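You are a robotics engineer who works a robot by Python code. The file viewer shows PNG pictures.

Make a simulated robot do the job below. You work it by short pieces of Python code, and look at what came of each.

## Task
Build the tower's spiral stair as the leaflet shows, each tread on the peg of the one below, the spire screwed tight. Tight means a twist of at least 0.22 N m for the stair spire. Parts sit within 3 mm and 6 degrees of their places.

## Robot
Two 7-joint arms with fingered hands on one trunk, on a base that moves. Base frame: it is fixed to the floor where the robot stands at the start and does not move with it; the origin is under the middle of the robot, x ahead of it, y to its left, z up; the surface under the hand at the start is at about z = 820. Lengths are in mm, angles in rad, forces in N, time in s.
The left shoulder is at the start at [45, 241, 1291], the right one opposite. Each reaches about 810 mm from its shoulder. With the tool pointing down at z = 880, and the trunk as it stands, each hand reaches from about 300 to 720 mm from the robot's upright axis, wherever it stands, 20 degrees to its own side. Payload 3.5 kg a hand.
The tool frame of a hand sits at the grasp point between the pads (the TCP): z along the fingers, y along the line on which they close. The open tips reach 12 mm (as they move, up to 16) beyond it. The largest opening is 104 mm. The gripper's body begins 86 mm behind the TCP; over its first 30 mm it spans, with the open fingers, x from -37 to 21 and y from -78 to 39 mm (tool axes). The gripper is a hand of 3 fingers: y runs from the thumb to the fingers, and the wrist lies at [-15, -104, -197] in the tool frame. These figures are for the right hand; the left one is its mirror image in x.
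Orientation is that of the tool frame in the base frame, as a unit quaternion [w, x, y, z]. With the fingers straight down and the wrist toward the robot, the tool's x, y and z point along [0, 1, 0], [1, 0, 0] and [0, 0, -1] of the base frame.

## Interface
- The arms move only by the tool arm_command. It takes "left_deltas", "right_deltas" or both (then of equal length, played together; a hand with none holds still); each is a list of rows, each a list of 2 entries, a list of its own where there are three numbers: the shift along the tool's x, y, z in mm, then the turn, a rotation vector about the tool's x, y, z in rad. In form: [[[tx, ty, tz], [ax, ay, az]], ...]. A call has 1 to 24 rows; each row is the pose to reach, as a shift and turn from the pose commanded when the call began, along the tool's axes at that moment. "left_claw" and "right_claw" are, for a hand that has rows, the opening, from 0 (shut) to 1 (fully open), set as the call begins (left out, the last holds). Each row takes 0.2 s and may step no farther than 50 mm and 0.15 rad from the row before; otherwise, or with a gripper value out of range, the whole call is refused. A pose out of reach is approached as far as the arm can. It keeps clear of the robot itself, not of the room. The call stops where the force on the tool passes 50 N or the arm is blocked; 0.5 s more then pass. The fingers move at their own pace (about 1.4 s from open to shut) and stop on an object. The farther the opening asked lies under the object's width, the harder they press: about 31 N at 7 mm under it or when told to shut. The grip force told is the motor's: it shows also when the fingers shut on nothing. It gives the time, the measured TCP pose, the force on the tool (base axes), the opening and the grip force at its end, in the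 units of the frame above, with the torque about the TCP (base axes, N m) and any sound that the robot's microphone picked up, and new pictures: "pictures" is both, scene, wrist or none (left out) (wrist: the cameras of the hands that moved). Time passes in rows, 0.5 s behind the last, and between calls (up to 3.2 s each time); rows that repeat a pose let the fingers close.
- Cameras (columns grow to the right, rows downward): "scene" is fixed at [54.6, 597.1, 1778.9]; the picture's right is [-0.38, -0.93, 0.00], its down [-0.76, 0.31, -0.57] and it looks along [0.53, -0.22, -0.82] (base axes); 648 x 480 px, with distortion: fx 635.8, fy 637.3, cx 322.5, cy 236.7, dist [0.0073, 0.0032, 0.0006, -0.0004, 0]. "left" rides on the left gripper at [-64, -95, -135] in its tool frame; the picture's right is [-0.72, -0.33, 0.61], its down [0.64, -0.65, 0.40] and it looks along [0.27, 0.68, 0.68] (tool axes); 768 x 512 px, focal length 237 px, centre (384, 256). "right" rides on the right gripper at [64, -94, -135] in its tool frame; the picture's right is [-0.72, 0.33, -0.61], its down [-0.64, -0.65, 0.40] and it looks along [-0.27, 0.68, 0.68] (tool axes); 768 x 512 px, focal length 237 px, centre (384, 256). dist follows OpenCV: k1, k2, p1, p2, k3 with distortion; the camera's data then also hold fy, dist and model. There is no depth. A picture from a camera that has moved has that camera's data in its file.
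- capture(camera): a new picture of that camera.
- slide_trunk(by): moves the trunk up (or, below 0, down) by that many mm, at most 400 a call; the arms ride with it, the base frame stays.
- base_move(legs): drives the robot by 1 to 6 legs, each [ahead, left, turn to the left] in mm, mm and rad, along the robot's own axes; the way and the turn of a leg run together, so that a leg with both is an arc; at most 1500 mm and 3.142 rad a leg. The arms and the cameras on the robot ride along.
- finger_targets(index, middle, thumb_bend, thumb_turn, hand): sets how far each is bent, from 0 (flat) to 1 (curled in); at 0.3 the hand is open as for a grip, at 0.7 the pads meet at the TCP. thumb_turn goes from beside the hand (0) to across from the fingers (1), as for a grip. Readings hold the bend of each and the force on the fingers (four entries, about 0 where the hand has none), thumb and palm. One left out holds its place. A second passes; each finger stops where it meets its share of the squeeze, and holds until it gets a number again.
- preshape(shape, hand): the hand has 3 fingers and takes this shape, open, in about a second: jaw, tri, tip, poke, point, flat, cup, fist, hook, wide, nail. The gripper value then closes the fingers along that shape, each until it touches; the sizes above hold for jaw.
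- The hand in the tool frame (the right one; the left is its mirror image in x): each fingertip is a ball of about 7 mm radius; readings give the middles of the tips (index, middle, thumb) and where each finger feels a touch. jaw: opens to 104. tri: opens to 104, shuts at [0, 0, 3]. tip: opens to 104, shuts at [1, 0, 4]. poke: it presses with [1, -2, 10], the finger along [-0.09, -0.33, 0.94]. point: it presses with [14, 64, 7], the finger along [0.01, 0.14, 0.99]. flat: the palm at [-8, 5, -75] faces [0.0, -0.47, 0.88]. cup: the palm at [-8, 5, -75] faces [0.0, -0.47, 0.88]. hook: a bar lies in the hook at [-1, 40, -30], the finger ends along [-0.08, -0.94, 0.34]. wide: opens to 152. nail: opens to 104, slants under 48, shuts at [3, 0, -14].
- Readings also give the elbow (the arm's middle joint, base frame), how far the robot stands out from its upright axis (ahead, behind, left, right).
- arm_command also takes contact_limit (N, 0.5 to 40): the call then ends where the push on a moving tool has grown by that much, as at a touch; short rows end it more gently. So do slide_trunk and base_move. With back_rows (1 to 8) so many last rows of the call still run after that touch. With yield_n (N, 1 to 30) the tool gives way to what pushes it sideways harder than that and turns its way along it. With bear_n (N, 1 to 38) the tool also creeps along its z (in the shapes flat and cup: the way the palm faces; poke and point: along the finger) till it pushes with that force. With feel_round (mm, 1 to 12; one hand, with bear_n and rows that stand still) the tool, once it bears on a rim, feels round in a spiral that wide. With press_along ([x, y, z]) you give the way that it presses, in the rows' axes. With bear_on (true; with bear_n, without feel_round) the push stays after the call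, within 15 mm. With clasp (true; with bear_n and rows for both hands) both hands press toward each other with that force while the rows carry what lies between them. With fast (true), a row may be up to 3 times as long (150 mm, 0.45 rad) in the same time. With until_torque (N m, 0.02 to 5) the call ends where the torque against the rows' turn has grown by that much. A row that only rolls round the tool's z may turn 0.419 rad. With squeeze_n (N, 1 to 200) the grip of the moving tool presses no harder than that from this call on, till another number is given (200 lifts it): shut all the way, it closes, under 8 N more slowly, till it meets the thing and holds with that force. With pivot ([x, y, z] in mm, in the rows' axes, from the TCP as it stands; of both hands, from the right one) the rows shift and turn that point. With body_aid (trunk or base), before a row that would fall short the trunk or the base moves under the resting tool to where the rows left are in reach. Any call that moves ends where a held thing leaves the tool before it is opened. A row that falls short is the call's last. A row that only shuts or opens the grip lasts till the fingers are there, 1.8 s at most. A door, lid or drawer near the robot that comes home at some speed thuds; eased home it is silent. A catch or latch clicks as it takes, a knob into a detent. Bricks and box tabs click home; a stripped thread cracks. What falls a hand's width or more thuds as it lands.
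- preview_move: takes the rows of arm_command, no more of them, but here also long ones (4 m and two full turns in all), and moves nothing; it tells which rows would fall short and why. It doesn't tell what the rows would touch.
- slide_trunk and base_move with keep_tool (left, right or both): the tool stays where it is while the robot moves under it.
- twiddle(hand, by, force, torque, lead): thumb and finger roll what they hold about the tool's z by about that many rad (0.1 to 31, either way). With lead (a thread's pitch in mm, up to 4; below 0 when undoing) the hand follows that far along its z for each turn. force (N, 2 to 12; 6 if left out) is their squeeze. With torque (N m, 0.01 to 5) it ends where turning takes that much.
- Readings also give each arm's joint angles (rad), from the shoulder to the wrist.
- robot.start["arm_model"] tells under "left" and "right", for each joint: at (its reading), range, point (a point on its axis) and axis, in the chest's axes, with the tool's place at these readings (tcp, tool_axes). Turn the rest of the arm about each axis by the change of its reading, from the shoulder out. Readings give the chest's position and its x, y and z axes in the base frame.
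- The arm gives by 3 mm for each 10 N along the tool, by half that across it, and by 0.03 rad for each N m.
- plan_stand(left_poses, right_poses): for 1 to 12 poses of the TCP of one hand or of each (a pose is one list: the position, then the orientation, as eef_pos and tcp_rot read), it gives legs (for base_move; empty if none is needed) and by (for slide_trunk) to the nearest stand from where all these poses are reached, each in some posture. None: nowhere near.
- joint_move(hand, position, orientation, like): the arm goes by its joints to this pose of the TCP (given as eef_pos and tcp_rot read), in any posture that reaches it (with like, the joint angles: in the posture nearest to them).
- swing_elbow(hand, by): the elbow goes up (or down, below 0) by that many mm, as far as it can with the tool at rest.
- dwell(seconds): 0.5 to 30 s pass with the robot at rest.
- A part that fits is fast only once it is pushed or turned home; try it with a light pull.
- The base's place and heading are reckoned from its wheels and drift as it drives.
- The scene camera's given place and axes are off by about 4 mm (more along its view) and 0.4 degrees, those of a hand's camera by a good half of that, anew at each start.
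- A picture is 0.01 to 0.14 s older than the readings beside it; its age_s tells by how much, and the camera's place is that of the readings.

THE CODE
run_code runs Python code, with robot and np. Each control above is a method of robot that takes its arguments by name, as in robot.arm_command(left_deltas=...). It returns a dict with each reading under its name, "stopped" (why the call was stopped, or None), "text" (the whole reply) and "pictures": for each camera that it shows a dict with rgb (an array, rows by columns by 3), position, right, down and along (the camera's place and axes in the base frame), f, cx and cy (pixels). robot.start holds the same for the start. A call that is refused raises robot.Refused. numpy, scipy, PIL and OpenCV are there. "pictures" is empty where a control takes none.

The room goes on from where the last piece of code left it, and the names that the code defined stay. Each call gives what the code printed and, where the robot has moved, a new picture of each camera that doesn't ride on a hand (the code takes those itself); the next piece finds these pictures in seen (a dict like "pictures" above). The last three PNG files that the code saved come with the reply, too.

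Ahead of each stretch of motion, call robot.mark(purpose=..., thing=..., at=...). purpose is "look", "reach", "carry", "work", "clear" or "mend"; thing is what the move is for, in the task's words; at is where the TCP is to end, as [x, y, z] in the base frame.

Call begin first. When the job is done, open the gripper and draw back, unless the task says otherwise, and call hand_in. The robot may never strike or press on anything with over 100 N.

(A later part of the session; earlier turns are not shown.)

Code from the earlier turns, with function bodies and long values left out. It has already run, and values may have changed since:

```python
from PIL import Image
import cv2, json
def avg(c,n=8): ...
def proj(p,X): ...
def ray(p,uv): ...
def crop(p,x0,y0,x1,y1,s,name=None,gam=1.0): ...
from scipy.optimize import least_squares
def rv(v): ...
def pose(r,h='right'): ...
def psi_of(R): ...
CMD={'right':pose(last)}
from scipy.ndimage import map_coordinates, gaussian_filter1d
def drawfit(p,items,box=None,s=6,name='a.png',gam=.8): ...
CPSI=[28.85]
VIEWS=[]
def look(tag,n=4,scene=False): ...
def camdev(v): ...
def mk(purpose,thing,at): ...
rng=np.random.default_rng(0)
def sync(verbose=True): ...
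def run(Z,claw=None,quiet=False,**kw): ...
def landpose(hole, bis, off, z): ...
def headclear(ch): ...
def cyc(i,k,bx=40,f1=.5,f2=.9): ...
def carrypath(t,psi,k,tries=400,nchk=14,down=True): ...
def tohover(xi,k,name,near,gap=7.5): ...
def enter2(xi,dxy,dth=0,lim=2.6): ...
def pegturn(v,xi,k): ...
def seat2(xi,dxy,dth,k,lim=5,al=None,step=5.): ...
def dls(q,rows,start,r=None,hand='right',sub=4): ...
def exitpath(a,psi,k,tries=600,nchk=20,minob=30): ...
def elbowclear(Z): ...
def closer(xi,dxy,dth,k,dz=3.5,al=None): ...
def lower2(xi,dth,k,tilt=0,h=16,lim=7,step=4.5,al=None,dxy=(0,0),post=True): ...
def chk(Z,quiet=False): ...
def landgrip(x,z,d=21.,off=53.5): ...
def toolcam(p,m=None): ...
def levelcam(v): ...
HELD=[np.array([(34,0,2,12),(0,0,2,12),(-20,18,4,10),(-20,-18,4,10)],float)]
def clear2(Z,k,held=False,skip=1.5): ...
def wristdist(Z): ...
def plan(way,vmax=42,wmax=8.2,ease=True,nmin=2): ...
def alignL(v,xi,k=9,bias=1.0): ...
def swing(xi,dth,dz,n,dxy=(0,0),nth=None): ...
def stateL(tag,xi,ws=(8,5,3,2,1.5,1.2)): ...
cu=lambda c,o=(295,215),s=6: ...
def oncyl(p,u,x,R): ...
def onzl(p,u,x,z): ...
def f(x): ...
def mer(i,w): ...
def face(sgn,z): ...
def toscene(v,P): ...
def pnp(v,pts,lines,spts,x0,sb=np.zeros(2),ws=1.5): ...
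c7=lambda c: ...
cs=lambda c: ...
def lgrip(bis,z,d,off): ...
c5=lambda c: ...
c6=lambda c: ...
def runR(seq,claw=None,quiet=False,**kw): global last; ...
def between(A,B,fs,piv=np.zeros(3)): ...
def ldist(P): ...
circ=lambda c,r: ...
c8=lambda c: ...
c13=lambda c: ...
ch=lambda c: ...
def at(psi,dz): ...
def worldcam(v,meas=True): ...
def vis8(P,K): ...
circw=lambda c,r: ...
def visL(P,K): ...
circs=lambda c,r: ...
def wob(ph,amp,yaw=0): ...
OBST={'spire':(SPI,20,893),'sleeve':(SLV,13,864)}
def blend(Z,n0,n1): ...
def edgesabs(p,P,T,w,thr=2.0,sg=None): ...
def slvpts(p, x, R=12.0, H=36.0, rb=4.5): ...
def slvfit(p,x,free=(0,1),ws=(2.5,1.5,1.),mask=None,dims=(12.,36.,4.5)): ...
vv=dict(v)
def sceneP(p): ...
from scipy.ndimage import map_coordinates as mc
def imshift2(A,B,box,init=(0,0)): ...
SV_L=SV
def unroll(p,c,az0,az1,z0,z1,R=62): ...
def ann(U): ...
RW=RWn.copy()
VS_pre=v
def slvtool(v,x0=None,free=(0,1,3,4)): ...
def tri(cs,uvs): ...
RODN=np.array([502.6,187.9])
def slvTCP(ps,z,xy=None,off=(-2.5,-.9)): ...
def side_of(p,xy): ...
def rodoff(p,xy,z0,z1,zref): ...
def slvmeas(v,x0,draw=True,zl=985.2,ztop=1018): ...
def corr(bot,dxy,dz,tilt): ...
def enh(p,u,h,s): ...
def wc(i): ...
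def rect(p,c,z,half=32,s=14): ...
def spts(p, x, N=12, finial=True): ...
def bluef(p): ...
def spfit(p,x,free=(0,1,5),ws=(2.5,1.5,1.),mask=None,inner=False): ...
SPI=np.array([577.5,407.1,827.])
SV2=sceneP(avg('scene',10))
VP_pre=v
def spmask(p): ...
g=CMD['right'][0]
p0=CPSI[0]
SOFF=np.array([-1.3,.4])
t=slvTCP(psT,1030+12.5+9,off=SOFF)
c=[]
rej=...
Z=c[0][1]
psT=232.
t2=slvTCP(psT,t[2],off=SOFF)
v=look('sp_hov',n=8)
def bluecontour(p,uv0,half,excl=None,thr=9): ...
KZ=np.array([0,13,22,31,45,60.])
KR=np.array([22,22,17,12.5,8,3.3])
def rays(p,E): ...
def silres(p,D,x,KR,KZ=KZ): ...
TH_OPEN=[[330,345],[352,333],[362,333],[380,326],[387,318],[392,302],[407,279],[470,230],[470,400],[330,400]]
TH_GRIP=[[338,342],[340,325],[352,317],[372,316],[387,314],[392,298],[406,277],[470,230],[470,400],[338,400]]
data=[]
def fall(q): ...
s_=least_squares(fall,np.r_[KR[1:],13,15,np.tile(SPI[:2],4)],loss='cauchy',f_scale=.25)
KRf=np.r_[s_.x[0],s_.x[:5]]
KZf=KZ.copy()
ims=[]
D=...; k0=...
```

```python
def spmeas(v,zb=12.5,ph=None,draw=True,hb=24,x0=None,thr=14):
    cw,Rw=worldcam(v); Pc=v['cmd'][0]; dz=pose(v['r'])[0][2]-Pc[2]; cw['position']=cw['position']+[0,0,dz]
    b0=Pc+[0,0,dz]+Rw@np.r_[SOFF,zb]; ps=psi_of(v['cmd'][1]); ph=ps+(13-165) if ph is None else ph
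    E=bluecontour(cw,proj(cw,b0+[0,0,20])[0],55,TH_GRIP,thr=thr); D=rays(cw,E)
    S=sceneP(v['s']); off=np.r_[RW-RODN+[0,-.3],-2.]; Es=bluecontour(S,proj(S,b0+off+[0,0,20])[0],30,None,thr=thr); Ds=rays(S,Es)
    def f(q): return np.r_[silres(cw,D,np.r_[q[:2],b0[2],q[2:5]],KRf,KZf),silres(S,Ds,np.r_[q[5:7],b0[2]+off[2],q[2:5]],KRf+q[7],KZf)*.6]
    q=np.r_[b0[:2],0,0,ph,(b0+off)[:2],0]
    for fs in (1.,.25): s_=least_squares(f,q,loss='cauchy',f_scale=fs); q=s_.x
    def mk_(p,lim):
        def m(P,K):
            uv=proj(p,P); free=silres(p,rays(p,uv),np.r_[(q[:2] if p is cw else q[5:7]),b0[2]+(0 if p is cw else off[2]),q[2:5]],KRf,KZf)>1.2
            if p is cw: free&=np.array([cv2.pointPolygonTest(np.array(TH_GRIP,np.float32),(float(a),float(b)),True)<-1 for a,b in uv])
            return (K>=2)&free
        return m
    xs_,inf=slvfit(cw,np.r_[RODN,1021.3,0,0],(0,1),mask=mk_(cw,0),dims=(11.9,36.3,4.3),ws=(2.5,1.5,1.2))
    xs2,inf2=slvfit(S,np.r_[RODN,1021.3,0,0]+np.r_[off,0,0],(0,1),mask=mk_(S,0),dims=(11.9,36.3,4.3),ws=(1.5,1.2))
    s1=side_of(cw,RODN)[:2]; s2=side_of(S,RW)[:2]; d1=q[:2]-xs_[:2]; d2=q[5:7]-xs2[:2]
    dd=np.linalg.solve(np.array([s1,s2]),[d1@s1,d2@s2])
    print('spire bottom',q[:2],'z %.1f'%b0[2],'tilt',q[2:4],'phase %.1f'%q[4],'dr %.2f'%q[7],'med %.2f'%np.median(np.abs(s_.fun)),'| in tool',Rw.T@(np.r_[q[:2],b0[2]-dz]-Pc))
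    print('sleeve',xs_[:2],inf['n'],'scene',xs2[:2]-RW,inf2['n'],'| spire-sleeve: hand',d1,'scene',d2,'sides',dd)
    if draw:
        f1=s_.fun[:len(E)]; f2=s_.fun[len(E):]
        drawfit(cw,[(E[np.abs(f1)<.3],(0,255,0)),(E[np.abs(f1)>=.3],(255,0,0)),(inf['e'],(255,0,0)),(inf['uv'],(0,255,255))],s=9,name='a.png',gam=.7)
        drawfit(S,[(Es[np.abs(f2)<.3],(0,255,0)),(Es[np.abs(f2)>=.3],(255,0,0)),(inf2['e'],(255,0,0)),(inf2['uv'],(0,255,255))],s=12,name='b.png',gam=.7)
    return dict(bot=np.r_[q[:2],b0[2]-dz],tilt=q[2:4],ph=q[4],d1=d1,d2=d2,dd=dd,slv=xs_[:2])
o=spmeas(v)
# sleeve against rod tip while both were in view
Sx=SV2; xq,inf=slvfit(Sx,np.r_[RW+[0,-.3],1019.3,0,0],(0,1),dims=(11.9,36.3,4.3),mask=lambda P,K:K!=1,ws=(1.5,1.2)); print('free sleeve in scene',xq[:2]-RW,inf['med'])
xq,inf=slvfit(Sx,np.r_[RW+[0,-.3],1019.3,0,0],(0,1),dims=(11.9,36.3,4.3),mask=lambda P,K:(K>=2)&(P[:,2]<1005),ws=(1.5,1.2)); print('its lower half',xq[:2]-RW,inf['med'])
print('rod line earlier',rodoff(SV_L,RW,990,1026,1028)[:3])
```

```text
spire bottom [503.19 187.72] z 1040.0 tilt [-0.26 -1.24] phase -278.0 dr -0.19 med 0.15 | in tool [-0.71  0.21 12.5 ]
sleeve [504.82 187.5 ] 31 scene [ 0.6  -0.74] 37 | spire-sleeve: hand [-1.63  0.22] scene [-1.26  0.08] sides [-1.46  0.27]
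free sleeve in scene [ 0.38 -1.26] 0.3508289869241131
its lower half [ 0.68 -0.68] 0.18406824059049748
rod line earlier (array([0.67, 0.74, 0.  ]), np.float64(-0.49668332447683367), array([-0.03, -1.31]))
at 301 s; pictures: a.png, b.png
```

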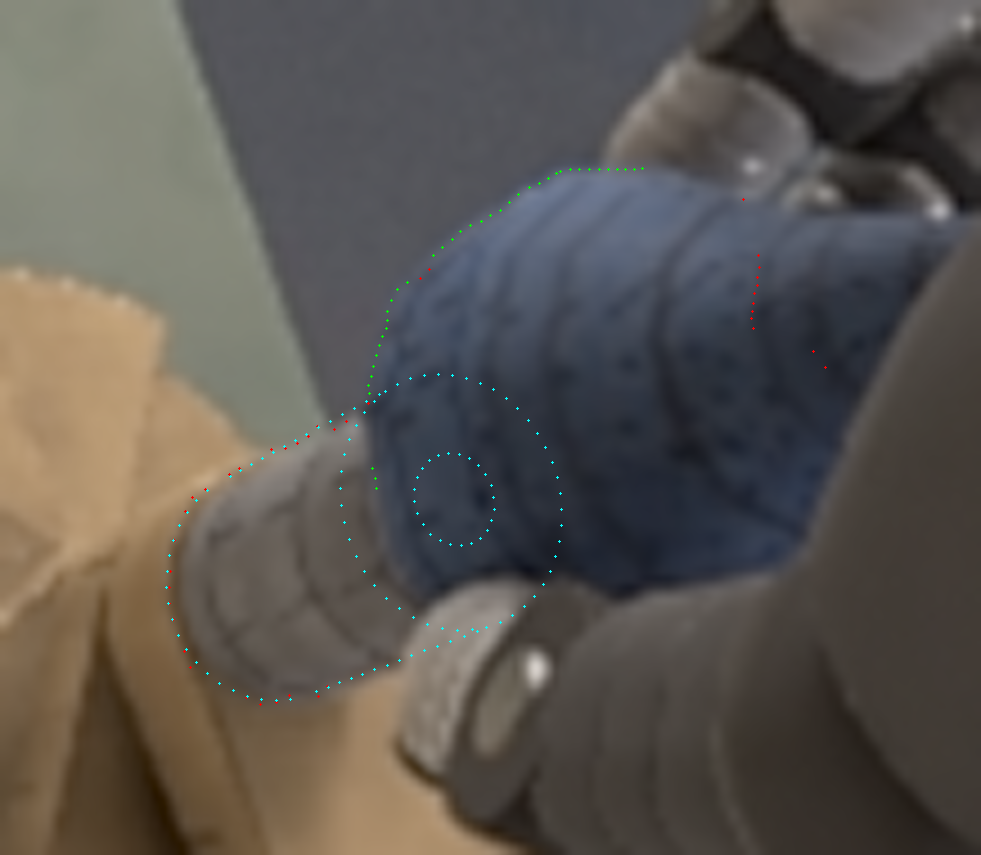

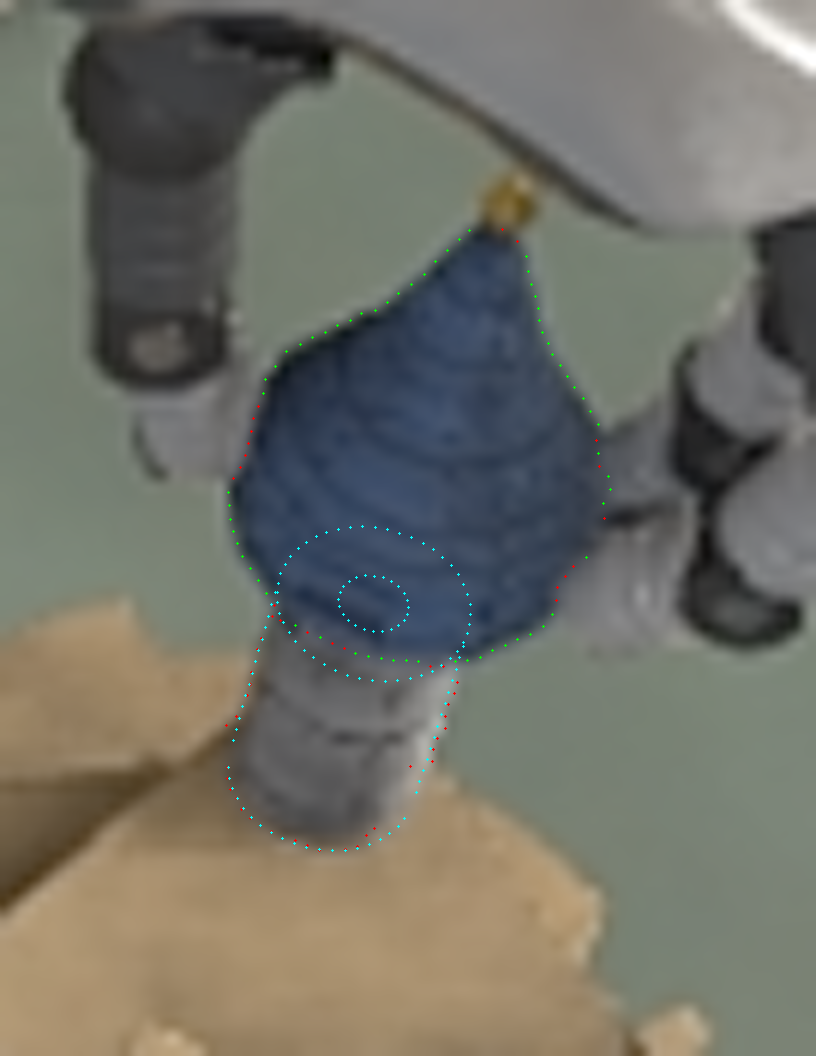

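```python
def raysv(p,U):
    U=np.asarray(U,float); x=(U[:,0]-p['cx'])/p['f']; y=(U[:,1]-p['cy'])/p.get('fy',p['f'])
    if 'dist' in p:
        k1,k2,p1,p2,k3=p['dist']; x0,y0=x.copy(),y.copy()
        for _ in range(4):
            r2=x*x+y*y; d=1+k1*r2+k2*r2*r2; x,y=(x0-2*p1*x*y-p2*(r2+2*x*x))/d,(y0-p1*(r2+2*y*y)-2*p2*x*y)/d
    return x[:,None]*p['right']+y[:,None]*p['down']+p['along']
def modeledges(p,x,w,excl=None,kr=None):
    kr=KRf if kr is None else kr; M=rv([np.radians(x[3]),np.radians(x[4]),0]); a=np.radians(x[5]+30*np.arange(12)); s=8
    ring=[proj(p,np.array(x[:3])+np.stack([r_*np.cos(a),r_*np.sin(a),0*a+z],-1)@M.T) for z,r_ in zip(KZf,kr)]
    o=np.floor(np.vstack(ring).min(0))-3; sz=((np.vstack(ring).max(0)+3-o)*s).astype(int); m=np.zeros(sz[::-1],np.uint8)
    for A,B in zip(ring[:-1],ring[1:]): cv2.fillConvexPoly(m,cv2.convexHull(np.round((np.vstack([A,B])-o)*s).astype(np.int32)),1)
    c=max(cv2.findContours(m,cv2.RETR_EXTERNAL,cv2.CHAIN_APPROX_NONE)[0],key=len)[:,0].astype(float)
    c=gaussian_filter1d(c,3,axis=0,mode='wrap'); t=np.roll(c,-4,0)-np.roll(c,4,0); n=np.stack([t[:,1],-t[:,0]],-1); n/=np.linalg.norm(n,axis=1)[:,None]; c=(c/s+o)[::8]; n=n[::8]
    I=p['rgb'].astype(np.float32); ss=np.arange(-w-2,w+2.01,.25); XY=c[:,None]+ss[None,:,None]*n[:,None]
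    V=np.stack([mc(I[...,k],[XY[...,1],XY[...,0]],order=3,mode='nearest') for k in range(3)],-1); G=gaussian_filter1d(V,2.,axis=1,order=1)*4
    d=np.sqrt((1.5*(G[...,2]-G[...,0]))**2+(.5*G.mean(-1))**2); dd=np.where(np.abs(ss)<=w,d,-1); i=dd.argmax(1); j=np.arange(len(i)); a_,b_,c_=d[j,i-1],d[j,i],d[j,i+1]
    e=c+(ss[i]+.25*np.clip((a_-c_)/(2*(a_-2*b_+c_)-1e-9),-1,1))[:,None]*n; ok=(b_>=a_)&(b_>=c_)&(b_>2.5)
    ok&=np.linalg.norm(e-proj(p,np.array(x[:3])+M[:,2]*60)[0],axis=1)>np.linalg.norm(ring[-1][0]-ring[-1][6])*.5+2.5
    if excl is not None: ok&=np.array([cv2.pointPolygonTest(np.array(excl,np.float32),(float(u),float(w_)),True)<0 for u,w_ in e])
    return e[ok]
def spmeas(v,zb=12.5,ph=None,draw=True,excl=None,scene=True):
    excl=TH_GRIP if excl is None else excl
    cw,Rw=worldcam(v); Pc=v['cmd'][0]; dz=pose(v['r'])[0][2]-Pc[2]; cw['position']=cw['position']+[0,0,dz]
    b0=Pc+[0,0,dz]+Rw@np.r_[SOFF,zb]; ps=psi_of(v['cmd'][1]); ph=ps+(15-165) if ph is None else ph
    S=sceneP(v['s']); off=np.r_[RW-RODN+[0,-.3],-2.]; q=np.r_[b0[:2],0,0,ph,(b0+off)[:2],0]
    X1=lambda q:np.r_[q[:2],b0[2],q[2:5]]; X2=lambda q:np.r_[q[5:7],b0[2]+off[2],q[2:5]]
    for w,fs in ((2.5,.8),(1.5,.25),(1.2,.25)):
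        E=modeledges(cw,X1(q),w,excl); D=raysv(cw,E); Es=modeledges(S,X2(q),w); Ds=raysv(S,Es)
        f=lambda q: np.r_[silres(cw,D,X1(q),KRf,KZf),silres(S,Ds,X2(q),KRf+q[7],KZf)*.6]
        s_=least_squares(f,q,loss='cauchy',f_scale=fs); q=s_.x
    def mk_(p):
        def m(P,K):
            uv=proj(p,P); free=silres(p,raysv(p,uv),X1(q) if p is cw else X2(q),KRf,KZf)>1.2
            if p is cw: free&=np.array([cv2.pointPolygonTest(np.array(excl,np.float32),(float(a),float(b)),True)<-1 for a,b in uv])
            return (K>=2)&free
        return m
    xs_,inf=slvfit(cw,np.r_[RODN+[1,0],1021.3,0,0],(0,1),mask=mk_(cw),dims=(11.9,36.3,4.3),ws=(2.5,1.5,1.2))
    s1=side_of(cw,RODN)[:2]; s2=side_of(S,RW)[:2]; d1=q[:2]-xs_[:2]; d2=q[5:7]-RODS
    dd=np.linalg.solve(np.array([s1,s2]),[d1@s1,d2@s2])
    print('spire bottom',q[:2],'z %.1f'%b0[2],'tilt',q[2:4],'phase %.1f'%(q[4]%30),'dr %.2f'%q[7],'med %.2f'%np.median(np.abs(s_.fun)),'| in tool',Rw.T@(np.r_[q[:2],b0[2]-dz]-Pc))
    print('sleeve',xs_[:2],inf['n'],'| spire-rod: hand',d1,'scene',d2,'sides',dd)
    if draw:
        f1=s_.fun[:len(E)]; f2=s_.fun[len(E):]
        drawfit(cw,[(E[np.abs(f1)<.3],(0,255,0)),(E[np.abs(f1)>=.3],(255,0,0)),(inf['e'],(255,0,0)),(inf['uv'][72:],(0,255,255))],s=8,name='a.png',gam=.7)
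        drawfit(S,[(Es[np.abs(f2)<.3],(0,255,0)),(Es[np.abs(f2)>=.3],(255,0,0))],s=10,name='b.png',gam=.7)
    return dict(bot=np.r_[q[:2],b0[2]-dz],tilt=q[2:4],ph=q[4],d1=d1,d2=d2,dd=dd,slv=xs_[:2],q=q)
RODS=RW+np.array([.35,-1.0])
o=spmeas(v)
```

```text
spire bottom [503.21 187.71] z 1040.0 tilt [-0.31 -1.41] phase 21.7 dr -0.17 med 0.10 | in tool [-0.68  0.2  12.5 ]
sleeve [504.82 187.5 ] 31 | spire-rod: hand [-1.6   0.21] scene [-0.97  0.32] sides [-1.04  0.39]
at 301 s; pictures: a.png, b.png
```

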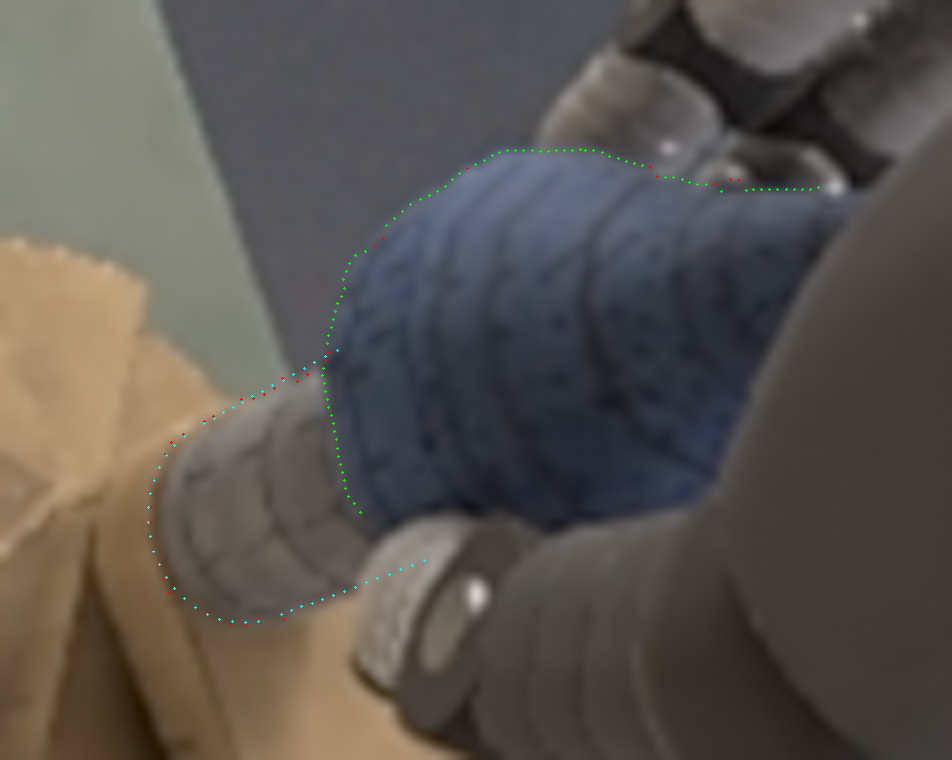

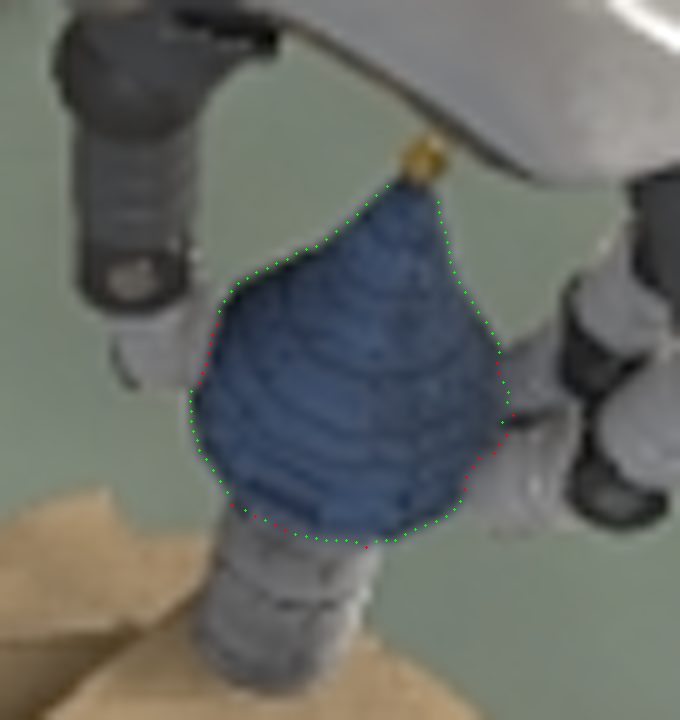

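```python
A=CMD['right']; B=corr(o['bot'],[1.05,-.4],-7,[.3,1.35])
r=runR([((A[0]+B[0])/2,B[1]),B])
v=look('sp_near',n=8); v['s']=avg('scene',10); camdev(v)
o=spmeas(v)
```

```text
stop: None | t 301.9
 pos [504.9, 187.6, 1045.8] psi -128.06 zaxis [-0.03  0.   -1.  ] F [0.1, -0.5, -0.7] T [0.02, 0.02, -0.01] open 36.8 grip 7.4
 q [1.477, 1.292, -1.588, 2.122, 1.866, -1.963, -2.449] elbow [525.3, 4.8, 1279.4] chest [88.8, 317.7, 1298.1]
 tips [[5.9, 24.8, 3.8], [-10.8, 26.6, 4.5], [-0.2, -26.3, 2.8]] ff [4.2, 2.3, 0.1, 0.0, 6.0, 0.0]
  ['right_touch: [[5.0, 20.2, 3.5], [-7.6, 21.6, 4.0], [1.2, -19.8, 0.7]]', "right joints allow a turn about the tool's z of: [2.793, -0.873]"]
 meas-cmd [-0.31  0.65  1.32] [-0.18  0.06 -0.06]
 cam-cmd [0.22 1.74 0.31] [-0.18 -0.01 -0.14]
spire bottom [504.23 187.28] z 1033.3 tilt [-0.25  0.1 ] phase 20.5 dr -0.21 med 0.11 | in tool [-0.73  0.19 12.49]
sleeve [503.83 186.84] 25 | spire-rod: hand [0.4  0.44] scene [-0.16  0.83] sides [0.3  0.41]
at 302 s; pictures: scene, a.png, b.png
```

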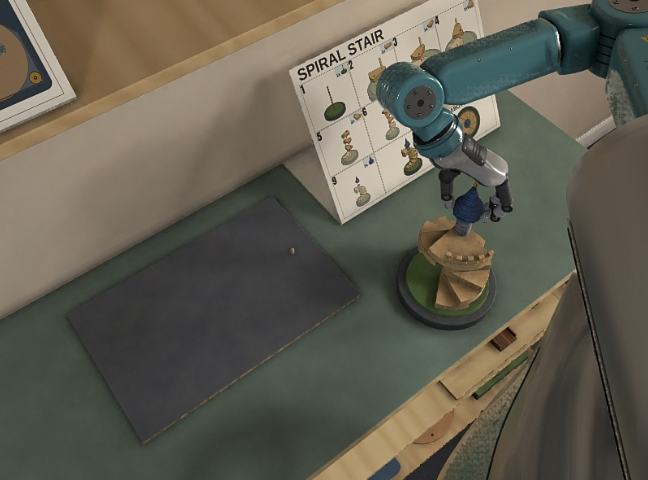

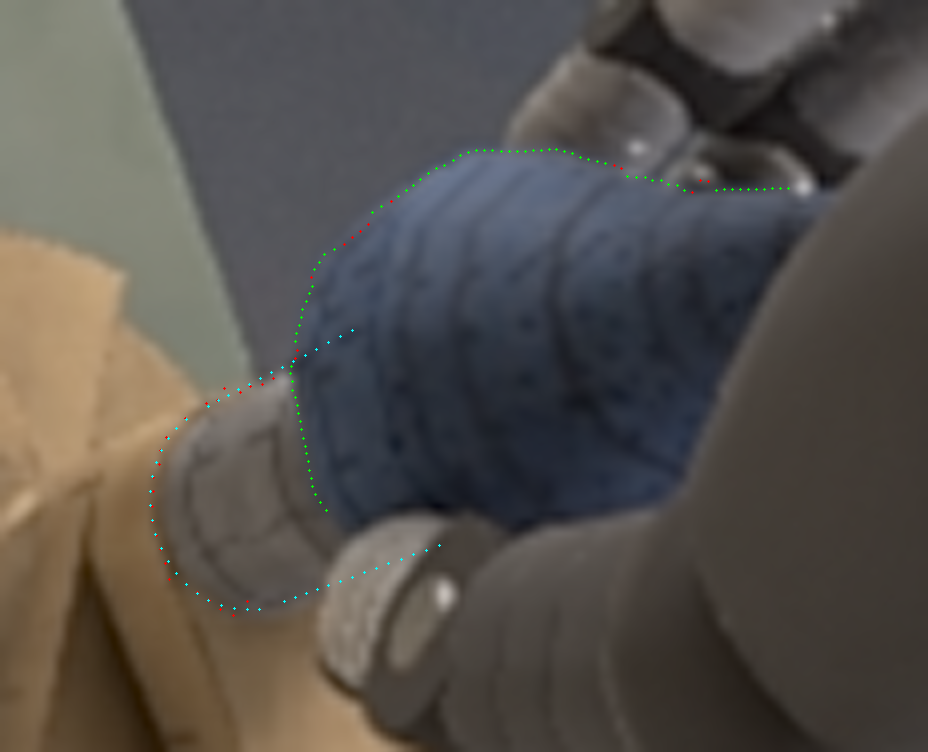

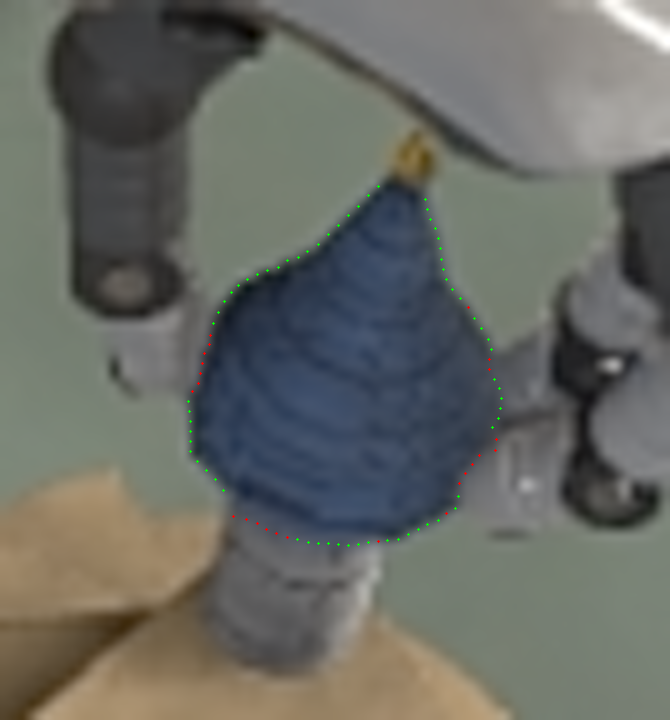

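```python
P,R=CMD['right']
seq=[(P+[-.2,-.45,-d],R) for d in (1.5,2.8,4,5,6,7,8,9,10,11,12)]
r=runR(seq,contact_limit=3.0)
print(CMD['right'][0]-P)
v=look('sp_on',n=8); v['s']=avg('scene',10); camdev(v)
print('in-hand shift',imshift2(VIEWS[-2]['p'],v['p'],(352,285,388,312)))
o=spmeas(v)
```

```text
stop: stopped in row 8 (right hand): the force on the tool changed by as much as was asked; the commanded pose now lies on the row's line, as far along as the tool got | t 304.1
 pos [504.8, 187.4, 1038.0] psi -128.06 zaxis [-0.03  0.   -1.  ] F [-2.2, 1.1, 1.7] T [0.01, 0.0, 0.03] open 38.2 grip 7.6
 q [1.475, 1.285, -1.625, 2.114, 1.841, -1.934, -2.463] elbow [528.8, 5.5, 1281.6] chest [88.9, 316.6, 1301.8]
 tips [[5.7, 26.6, 3.8], [-10.9, 26.7, 3.5], [-0.2, -26.3, 2.8]] ff [4.0, 2.7, 0.0, 0.0, 5.7, 0.0]
  ['right_touch: [[4.9, 20.8, 3.5], [-8.3, 21.6, 2.7], [0.2, -20.2, 1.5]]', "right joints allow a turn about the tool's z of: [2.793, -0.873]", "stopped in row 8 (right hand): the force on the tool changed by as much as was asked; the commanded pose now lies on the row's line, as far along as the tool got"]
 sync: moved [-0.01  0.25  5.6 ] psi 232.01 -> 232.02 tilt [ 0.31  1.34 -0.01]
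 meas-cmd [-0.2   0.65 -0.08] [-0.19  0.07 -0.08]
[-0.21 -0.2  -6.4 ]
 cam-cmd [-0.31  1.01 -0.26] [-0.09 -0.07 -0.12]
in-hand shift [ 0.9   0.03  1.01 -3.06]
spire bottom [503.25 187.19] z 1025.5 tilt [ 0.23 -0.05] phase 22.2 dr -0.21 med 0.10 | in tool [-1.4  0.6 12.5]
sleeve [504.23 186.98] 23 | spire-rod: hand [-0.98  0.22] scene [-0.24  0.35] sides [-0.31  0.42]
at 304 s; pictures: scene, a.png, b.png
```

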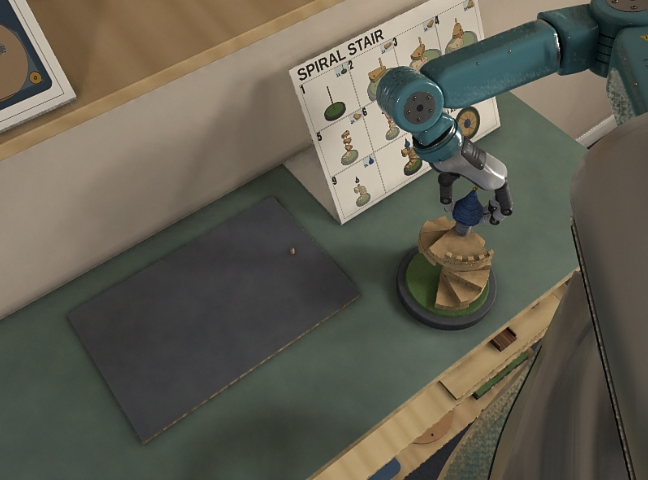

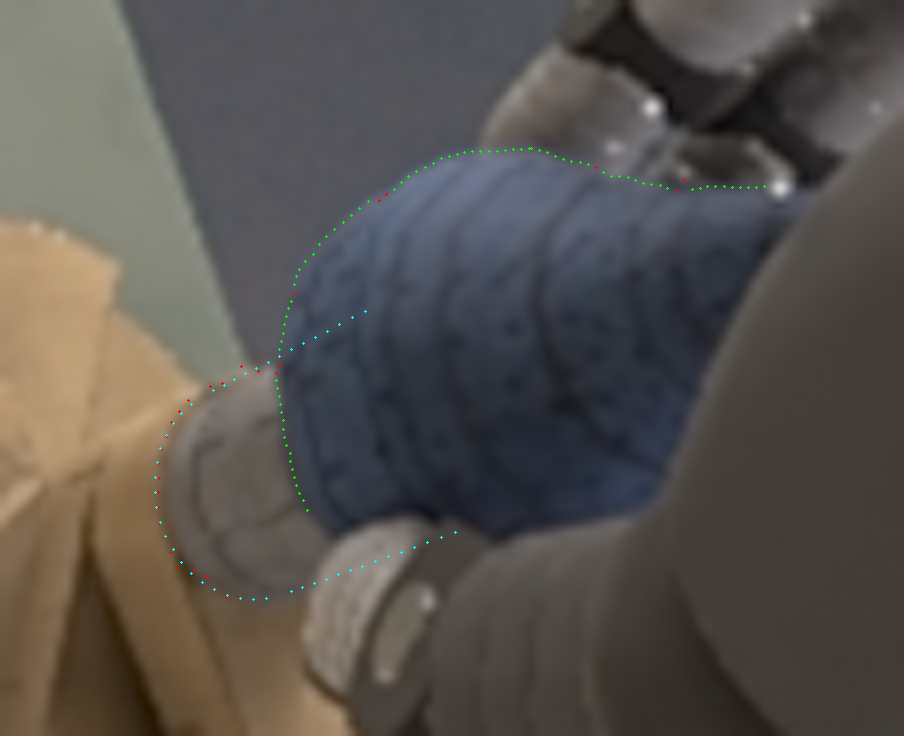

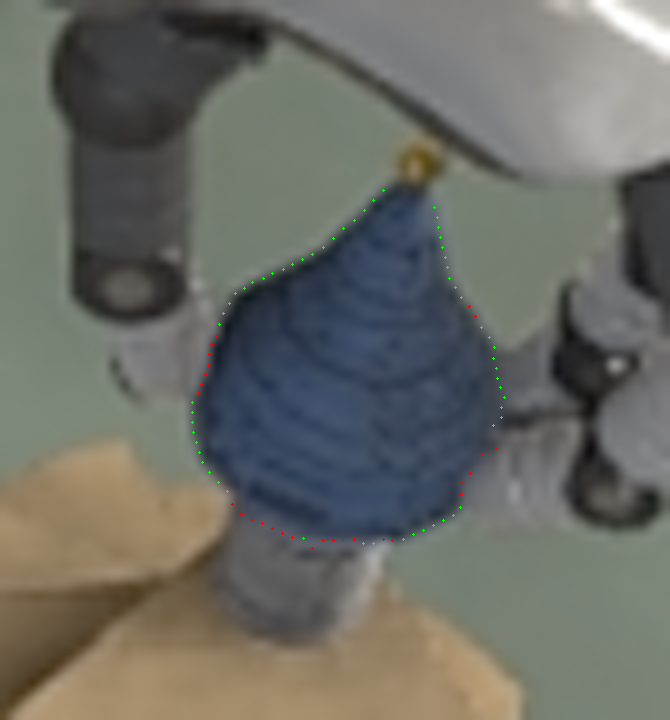

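```python
def turnseq(C,dpsi,n,shift=(0,0),dz=0,prof=None):
    P,R=CMD['right']; C=np.r_[C[:2],P[2]]; out=[]
    fs=np.arange(1,n+1)/n if prof is None else prof
    for f in fs:
        Q=rv([0,0,np.radians(dpsi*f)]); out.append((C+Q@(P-C+np.r_[np.array(shift)*min(1,f*n/2),0])+[0,0,dz*f],Q@R))
    return out
def ease(n,a=.5):
    w=np.ones(n); w[0]=w[-1]=a; return np.cumsum(w)/w.sum()
CAX=np.array([503.1,187.5])
mk('work','spire',CMD['right'][0]-[0,0,4])
seq=turnseq(CAX,-62,9,shift=(-.4,.25),prof=ease(9))
r=runR(seq,bear_n=3,until_torque=0.12); sync()
v=look('sp_t1',n=6); v['s']=avg('scene',8); camdev(v)
print('in-hand shift',imshift2(VIEWS[-2]['p'],v['p'],(352,285,388,312)))
print('base',imshift2(SV2,v['s'],(394,265,445,332)),'stair',imshift2(SV2,v['s'],(436,275,490,312)))
Image.fromarray(crop(v['p'],280,245,440,385,7,gam=.7)).save('a.png')
Image.fromarray(crop(v['s'],410,160,520,290,8,gam=.7)).save('b.png')
```

```text
stop: None | t 306.4
 pos [503.4, 186.7, 1038.4] psi 170.03 zaxis [-0.    0.02 -1.  ] F [0.7, -0.4, 2.1] T [-0.02, -0.02, 0.05] open 37.9 grip 5.2
 q [1.391, 1.557, -1.553, 2.021, 2.11, -1.524, -1.874] elbow [479.0, -63.0, 1291.9] chest [89.2, 316.5, 1301.8]
 tips [[5.7, 26.6, 3.8], [-10.9, 26.7, 3.5], [0.1, -26.6, 3.3]] ff [3.4, 2.1, 0.1, 0.1, 4.2, 0.0]
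  ['right_touch: [[5.0, 20.5, 2.6], [-6.4, 21.0, 3.4], [1.4, -19.9, 2.2]]', "right joints allow a turn about the tool's z of: [1.745, -1.92]"]
 meas-cmd [0.04 0.76 0.32] [-0.17 -0.13  0.01]
 sync: moved [ 0.14  0.56 -1.  ] psi 170.02 -> 170.02 tilt [ 1.31  0.36 -0.01]
 cam-cmd [0.77 0.64 1.34] [-0.12 -0.12 -0.22]
in-hand shift [-0.32  0.91  0.51 -1.91]
base [ 0.    0.01  1.   -0.57] stair [-0.01  0.01  0.99  0.68]
at 306 s; pictures: scene, a.png, b.png
```

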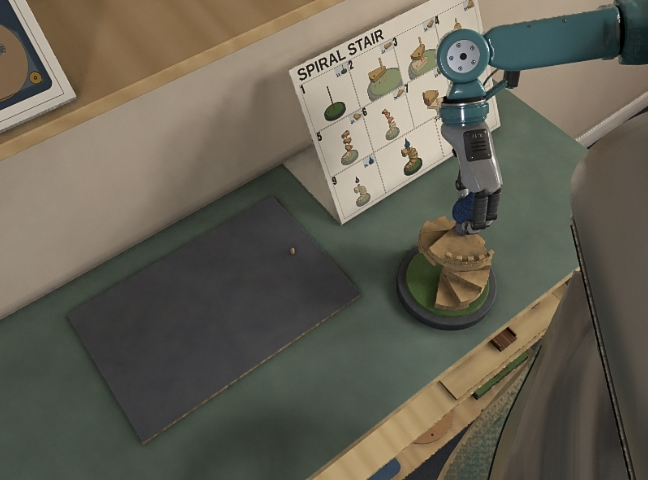

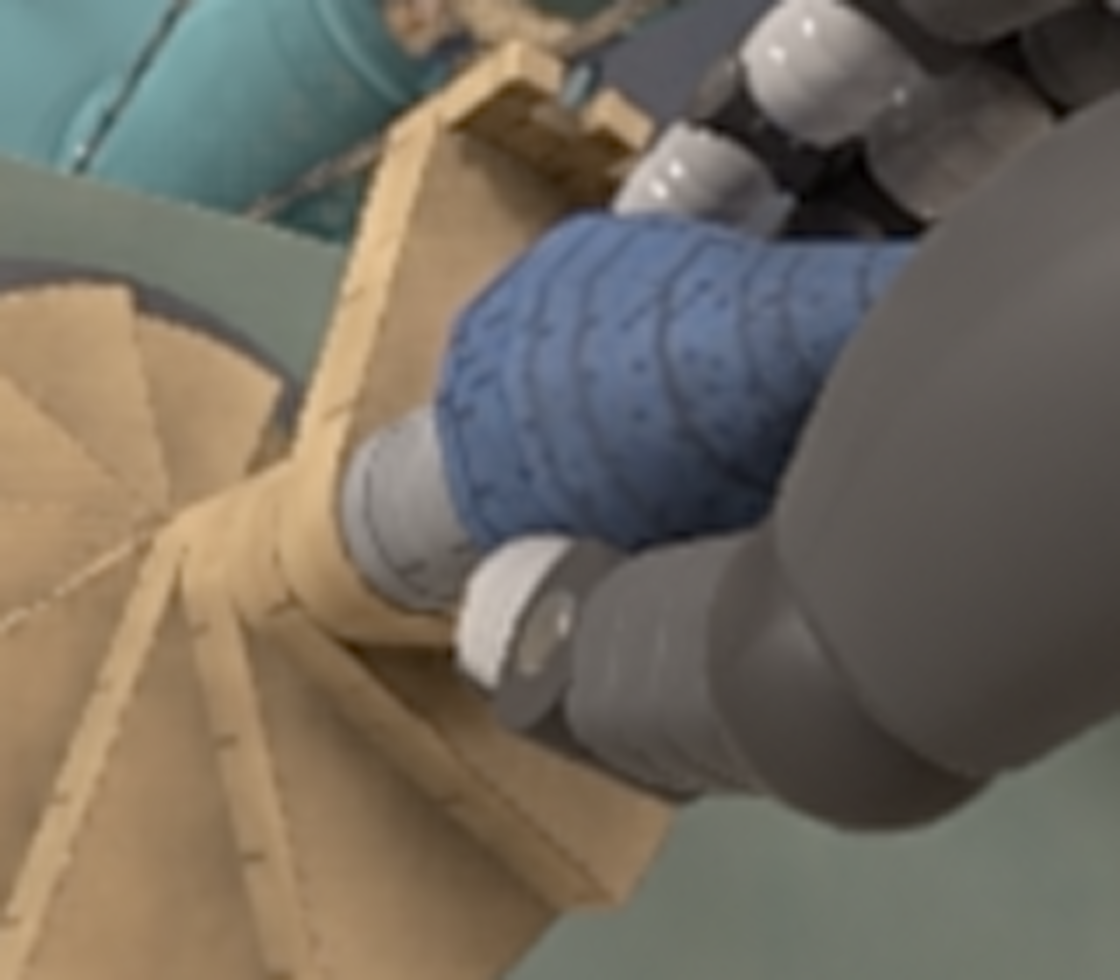

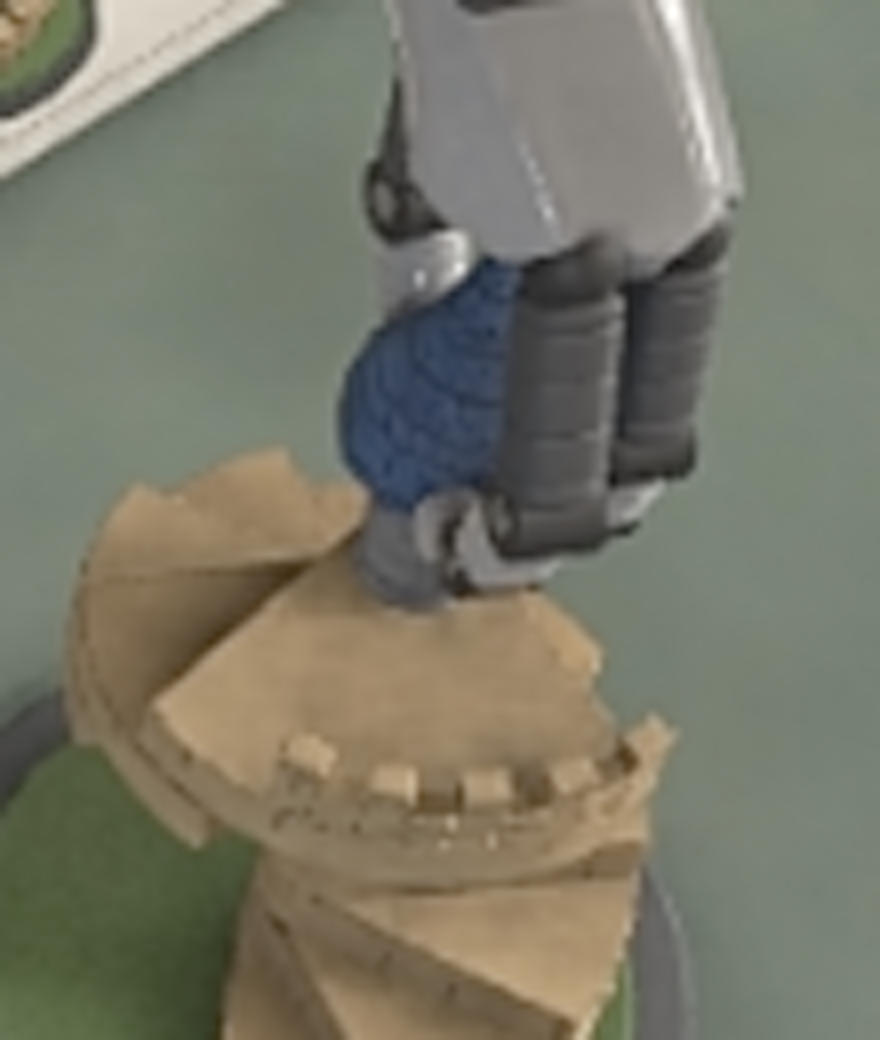

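```python
def spin(v,zb=12.5,free=(0,1,5),x0=None,excl=None):
    # spire pose from the hand camera alone, axis taken upright
    cw,Rw=worldcam(v); Pc=v['cmd'][0]; dz=pose(v['r'])[0][2]-Pc[2]; cw['position']=cw['position']+[0,0,dz]
    ps=psi_of(v['cmd'][1]); x=np.r_[Pc+[0,0,dz]+Rw@np.r_[SOFF,zb],0,0,ps+15-165] if x0 is None else np.array(x0,float); free=list(free)
    for w,fs in ((2.5,.8),(1.5,.25),(1.2,.25)):
        E=modeledges(cw,x,w,TH_GRIP if excl is None else excl); D=raysv(cw,E)
        def f(q): y=x.copy(); y[free]=q; return silres(cw,D,y,KRf,KZf)
        s_=least_squares(f,x[free],loss='cauchy',f_scale=fs); x[free]=s_.x
    return x,np.median(np.abs(s_.fun)),Rw.T@(x[:3]-Pc-[0,0,dz]),(x[5]-ps+15)%30-15
for w in VIEWS[-3:]: print(w['tag'],*spin(w))
seq=turnseq(CAX+[0,-.3],-72,10,prof=ease(10))
r=runR(seq,claw=0.0,squeeze_n=10,bear_n=3,until_torque=0.14); sync()
v=look('sp_t2',n=6); v['s']=avg('scene',8); camdev(v); print(*spin(v))
print('base',imshift2(SV2,v['s'],(394,265,445,332)),'stair',imshift2(SV2,v['s'],(436,275,490,312)))
Image.fromarray(crop(v['p'],280,245,440,385,7,gam=.7)).save('a.png')
Image.fromarray(crop(v['s'],410,160,520,290,8,gam=.7)).save('b.png')
```

```text
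sp_near [ 504.27  187.35 1033.33    0.      0.   -279.89] 0.10619952515144337 [-0.75  0.11 12.49] -1.8978869483306084
sp_on [ 503.23  187.13 1025.53    0.      0.   -278.11] 0.1152903690820466 [-1.38  0.66 12.5 ] -0.1349188366496321
sp_t1 [ 502.69  187.71 1025.93    0.      0.     19.62] 0.14113436796766266 [-0.8   0.91 12.49] -0.39884645605843616
stop: None | t 308.9
 pos [501.3, 185.5, 1038.1] psi 98.04 zaxis [ 0.02  0.01 -1.  ] F [-0.4, -0.1, 1.9] T [0.01, 0.03, 0.08] open 37.8 grip 7.0
 q [1.248, 1.991, -1.573, 2.328, 1.993, -0.728, -0.983] elbow [381.0, -129.8, 1337.4] chest [89.2, 316.5, 1301.8]
 tips [[5.6, 24.7, 3.7], [-11.9, 25.3, 3.2], [0.4, -25.7, 2.9]] ff [4.9, 2.2, 0.0, 0.0, 6.4, 0.0]
  ['right_touch: [[4.1, 21.3, 4.6], [-8.0, 20.4, 2.8], [1.0, -20.3, 2.3]]', "right joints allow a turn about the tool's z of: [0.349, -3.316]"]
 meas-cmd [-1.26 -1.1   1.02] [-0.09 -0.08  0.01]
 sync: moved [-0.06 -0.1  -0.5 ] psi 98.02 -> 98.02 tilt [ 0.76 -1.15 -0.01]
 cam-cmd [-0.48  1.49  1.2 ] [-0.23  0.    0.14]
[ 503.58  187.53 1025.63    0.      0.    -52.31] 0.09665362711370662 [-0.95  0.79 12.5 ] -0.33443177056688
base [-0.01 -0.    0.99 -0.12] stair [-0.01  0.    1.   -0.19]
at 309 s; pictures: scene, a.png, b.png
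```

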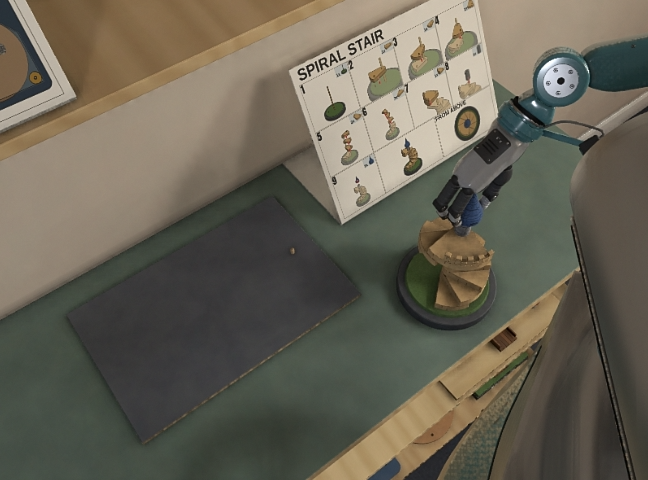

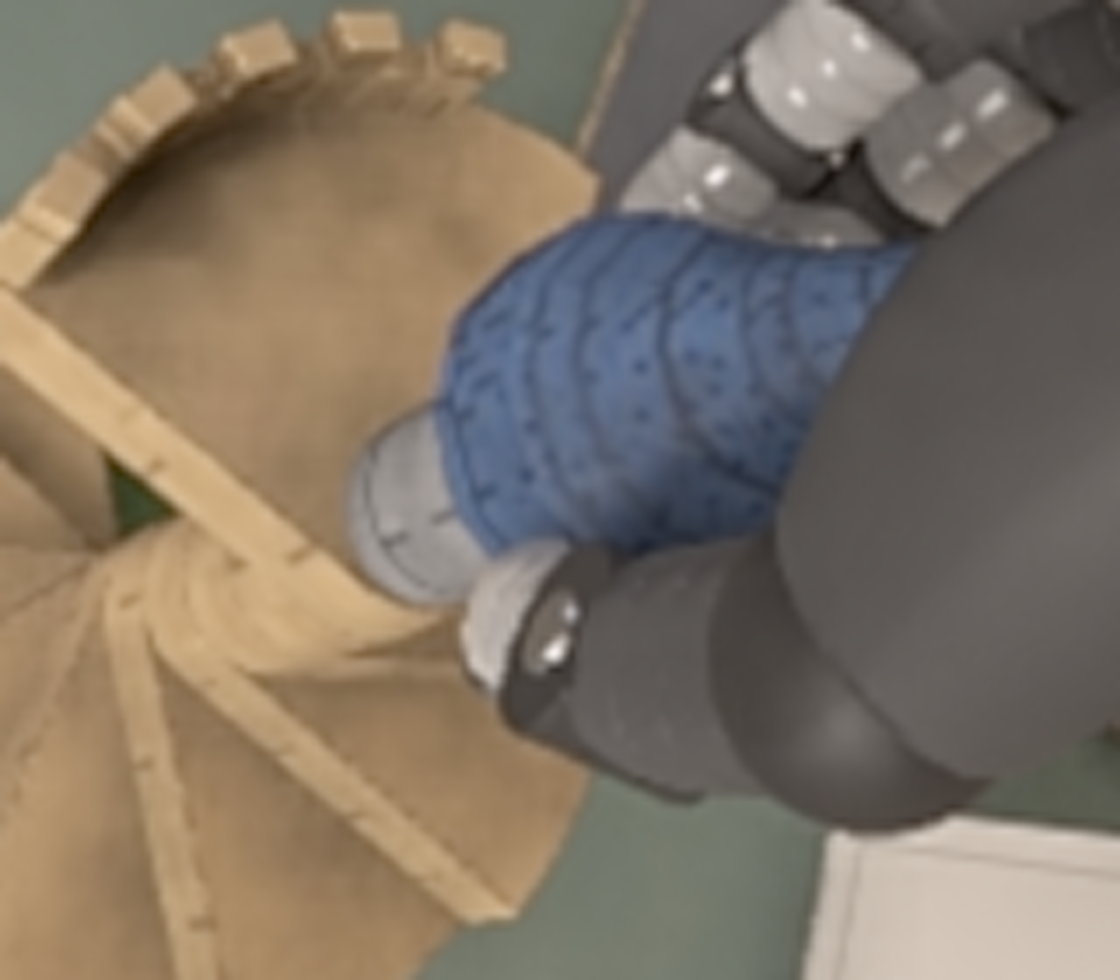

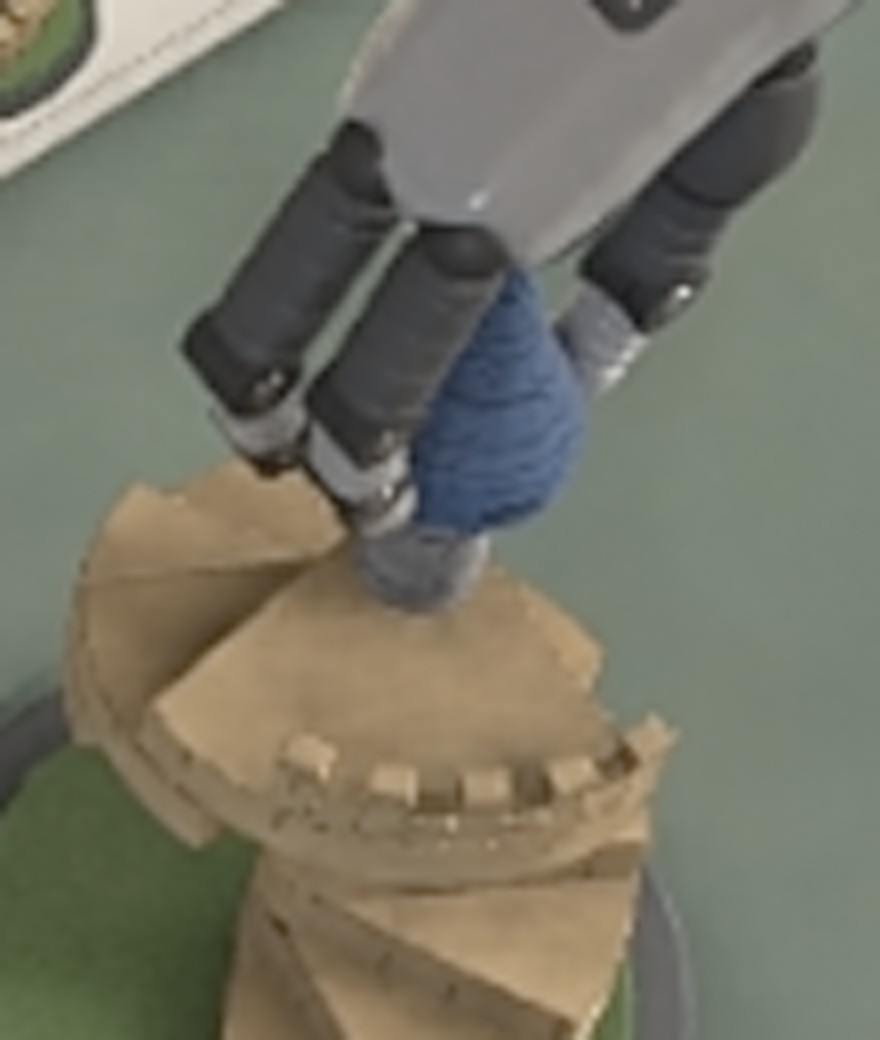

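```python
P,R=CMD['right']; PP=P.copy()
r=runR([(P+[0,0,1.2],R),(P+[0,0,2.4],R)]+[(P+[0,0,2.4],R)]*3)
v=look('sp_pull',n=6); v['s']=avg('scene',8); camdev(v); print(*spin(v))
print('hand cam: spire',imshift2(VIEWS[-2]['p'],v['p'],(352,285,388,312)),'landing',imshift2(VIEWS[-2]['p'],v['p'],(285,285,330,335)))
print('scene: spire',imshift2(VIEWS[-2]['s'],v['s'],(465,207,484,228)),'hand',imshift2(VIEWS[-2]['s'],v['s'],(435,175,475,205)),'stair',imshift2(SV2,v['s'],(436,275,490,312)))
```

```text
stop: None | t 310.2
 pos [501.9, 185.4, 1038.8] psi 98.27 zaxis [ 0.02  0.01 -1.  ] F [-2.2, -1.0, -3.0] T [-0.01, -0.03, 0.07] open 35.5 grip 10.4
 q [1.25, 1.99, -1.569, 2.327, 1.995, -0.733, -0.983] elbow [381.0, -129.8, 1337.4] chest [89.2, 316.2, 1301.8]
 tips [[5.6, 24.7, 3.7], [-11.2, 25.2, 4.9], [0.0, -24.8, 2.8]] ff [6.4, 2.4, 0.0, 0.0, 8.7, 0.0]
  ['right_mean force: [-1.84, 0.29, -1.92]', 'right_touch: [[5.7, 20.6, 2.8], [-8.3, 20.7, 2.9], [0.7, -20.0, 1.8]]', "right joints allow a turn about the tool's z of: [0.349, -3.142]"]
 meas-cmd [-0.6  -1.1  -0.18] [-0.11  0.04  0.24]
 cam-cmd [ 1.38 -1.18 -0.58] [-0.18 -0.04  0.16]
[ 502.63  187.19 1026.33    0.      0.    -52.22] 0.08014133310233973 [ 0.05  0.58 12.47] -0.24247124202517512
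hand cam: spire [-1.27 -0.71  1.    1.93] landing [-0.37 -0.23  1.01  1.51]
scene: spire [ 0.01  0.01  1.   -0.36] hand [ 0.09 -0.59  1.01 -0.46] stair [-0.03 -0.    0.99  0.56]
at 310 s; pictures: scene
```

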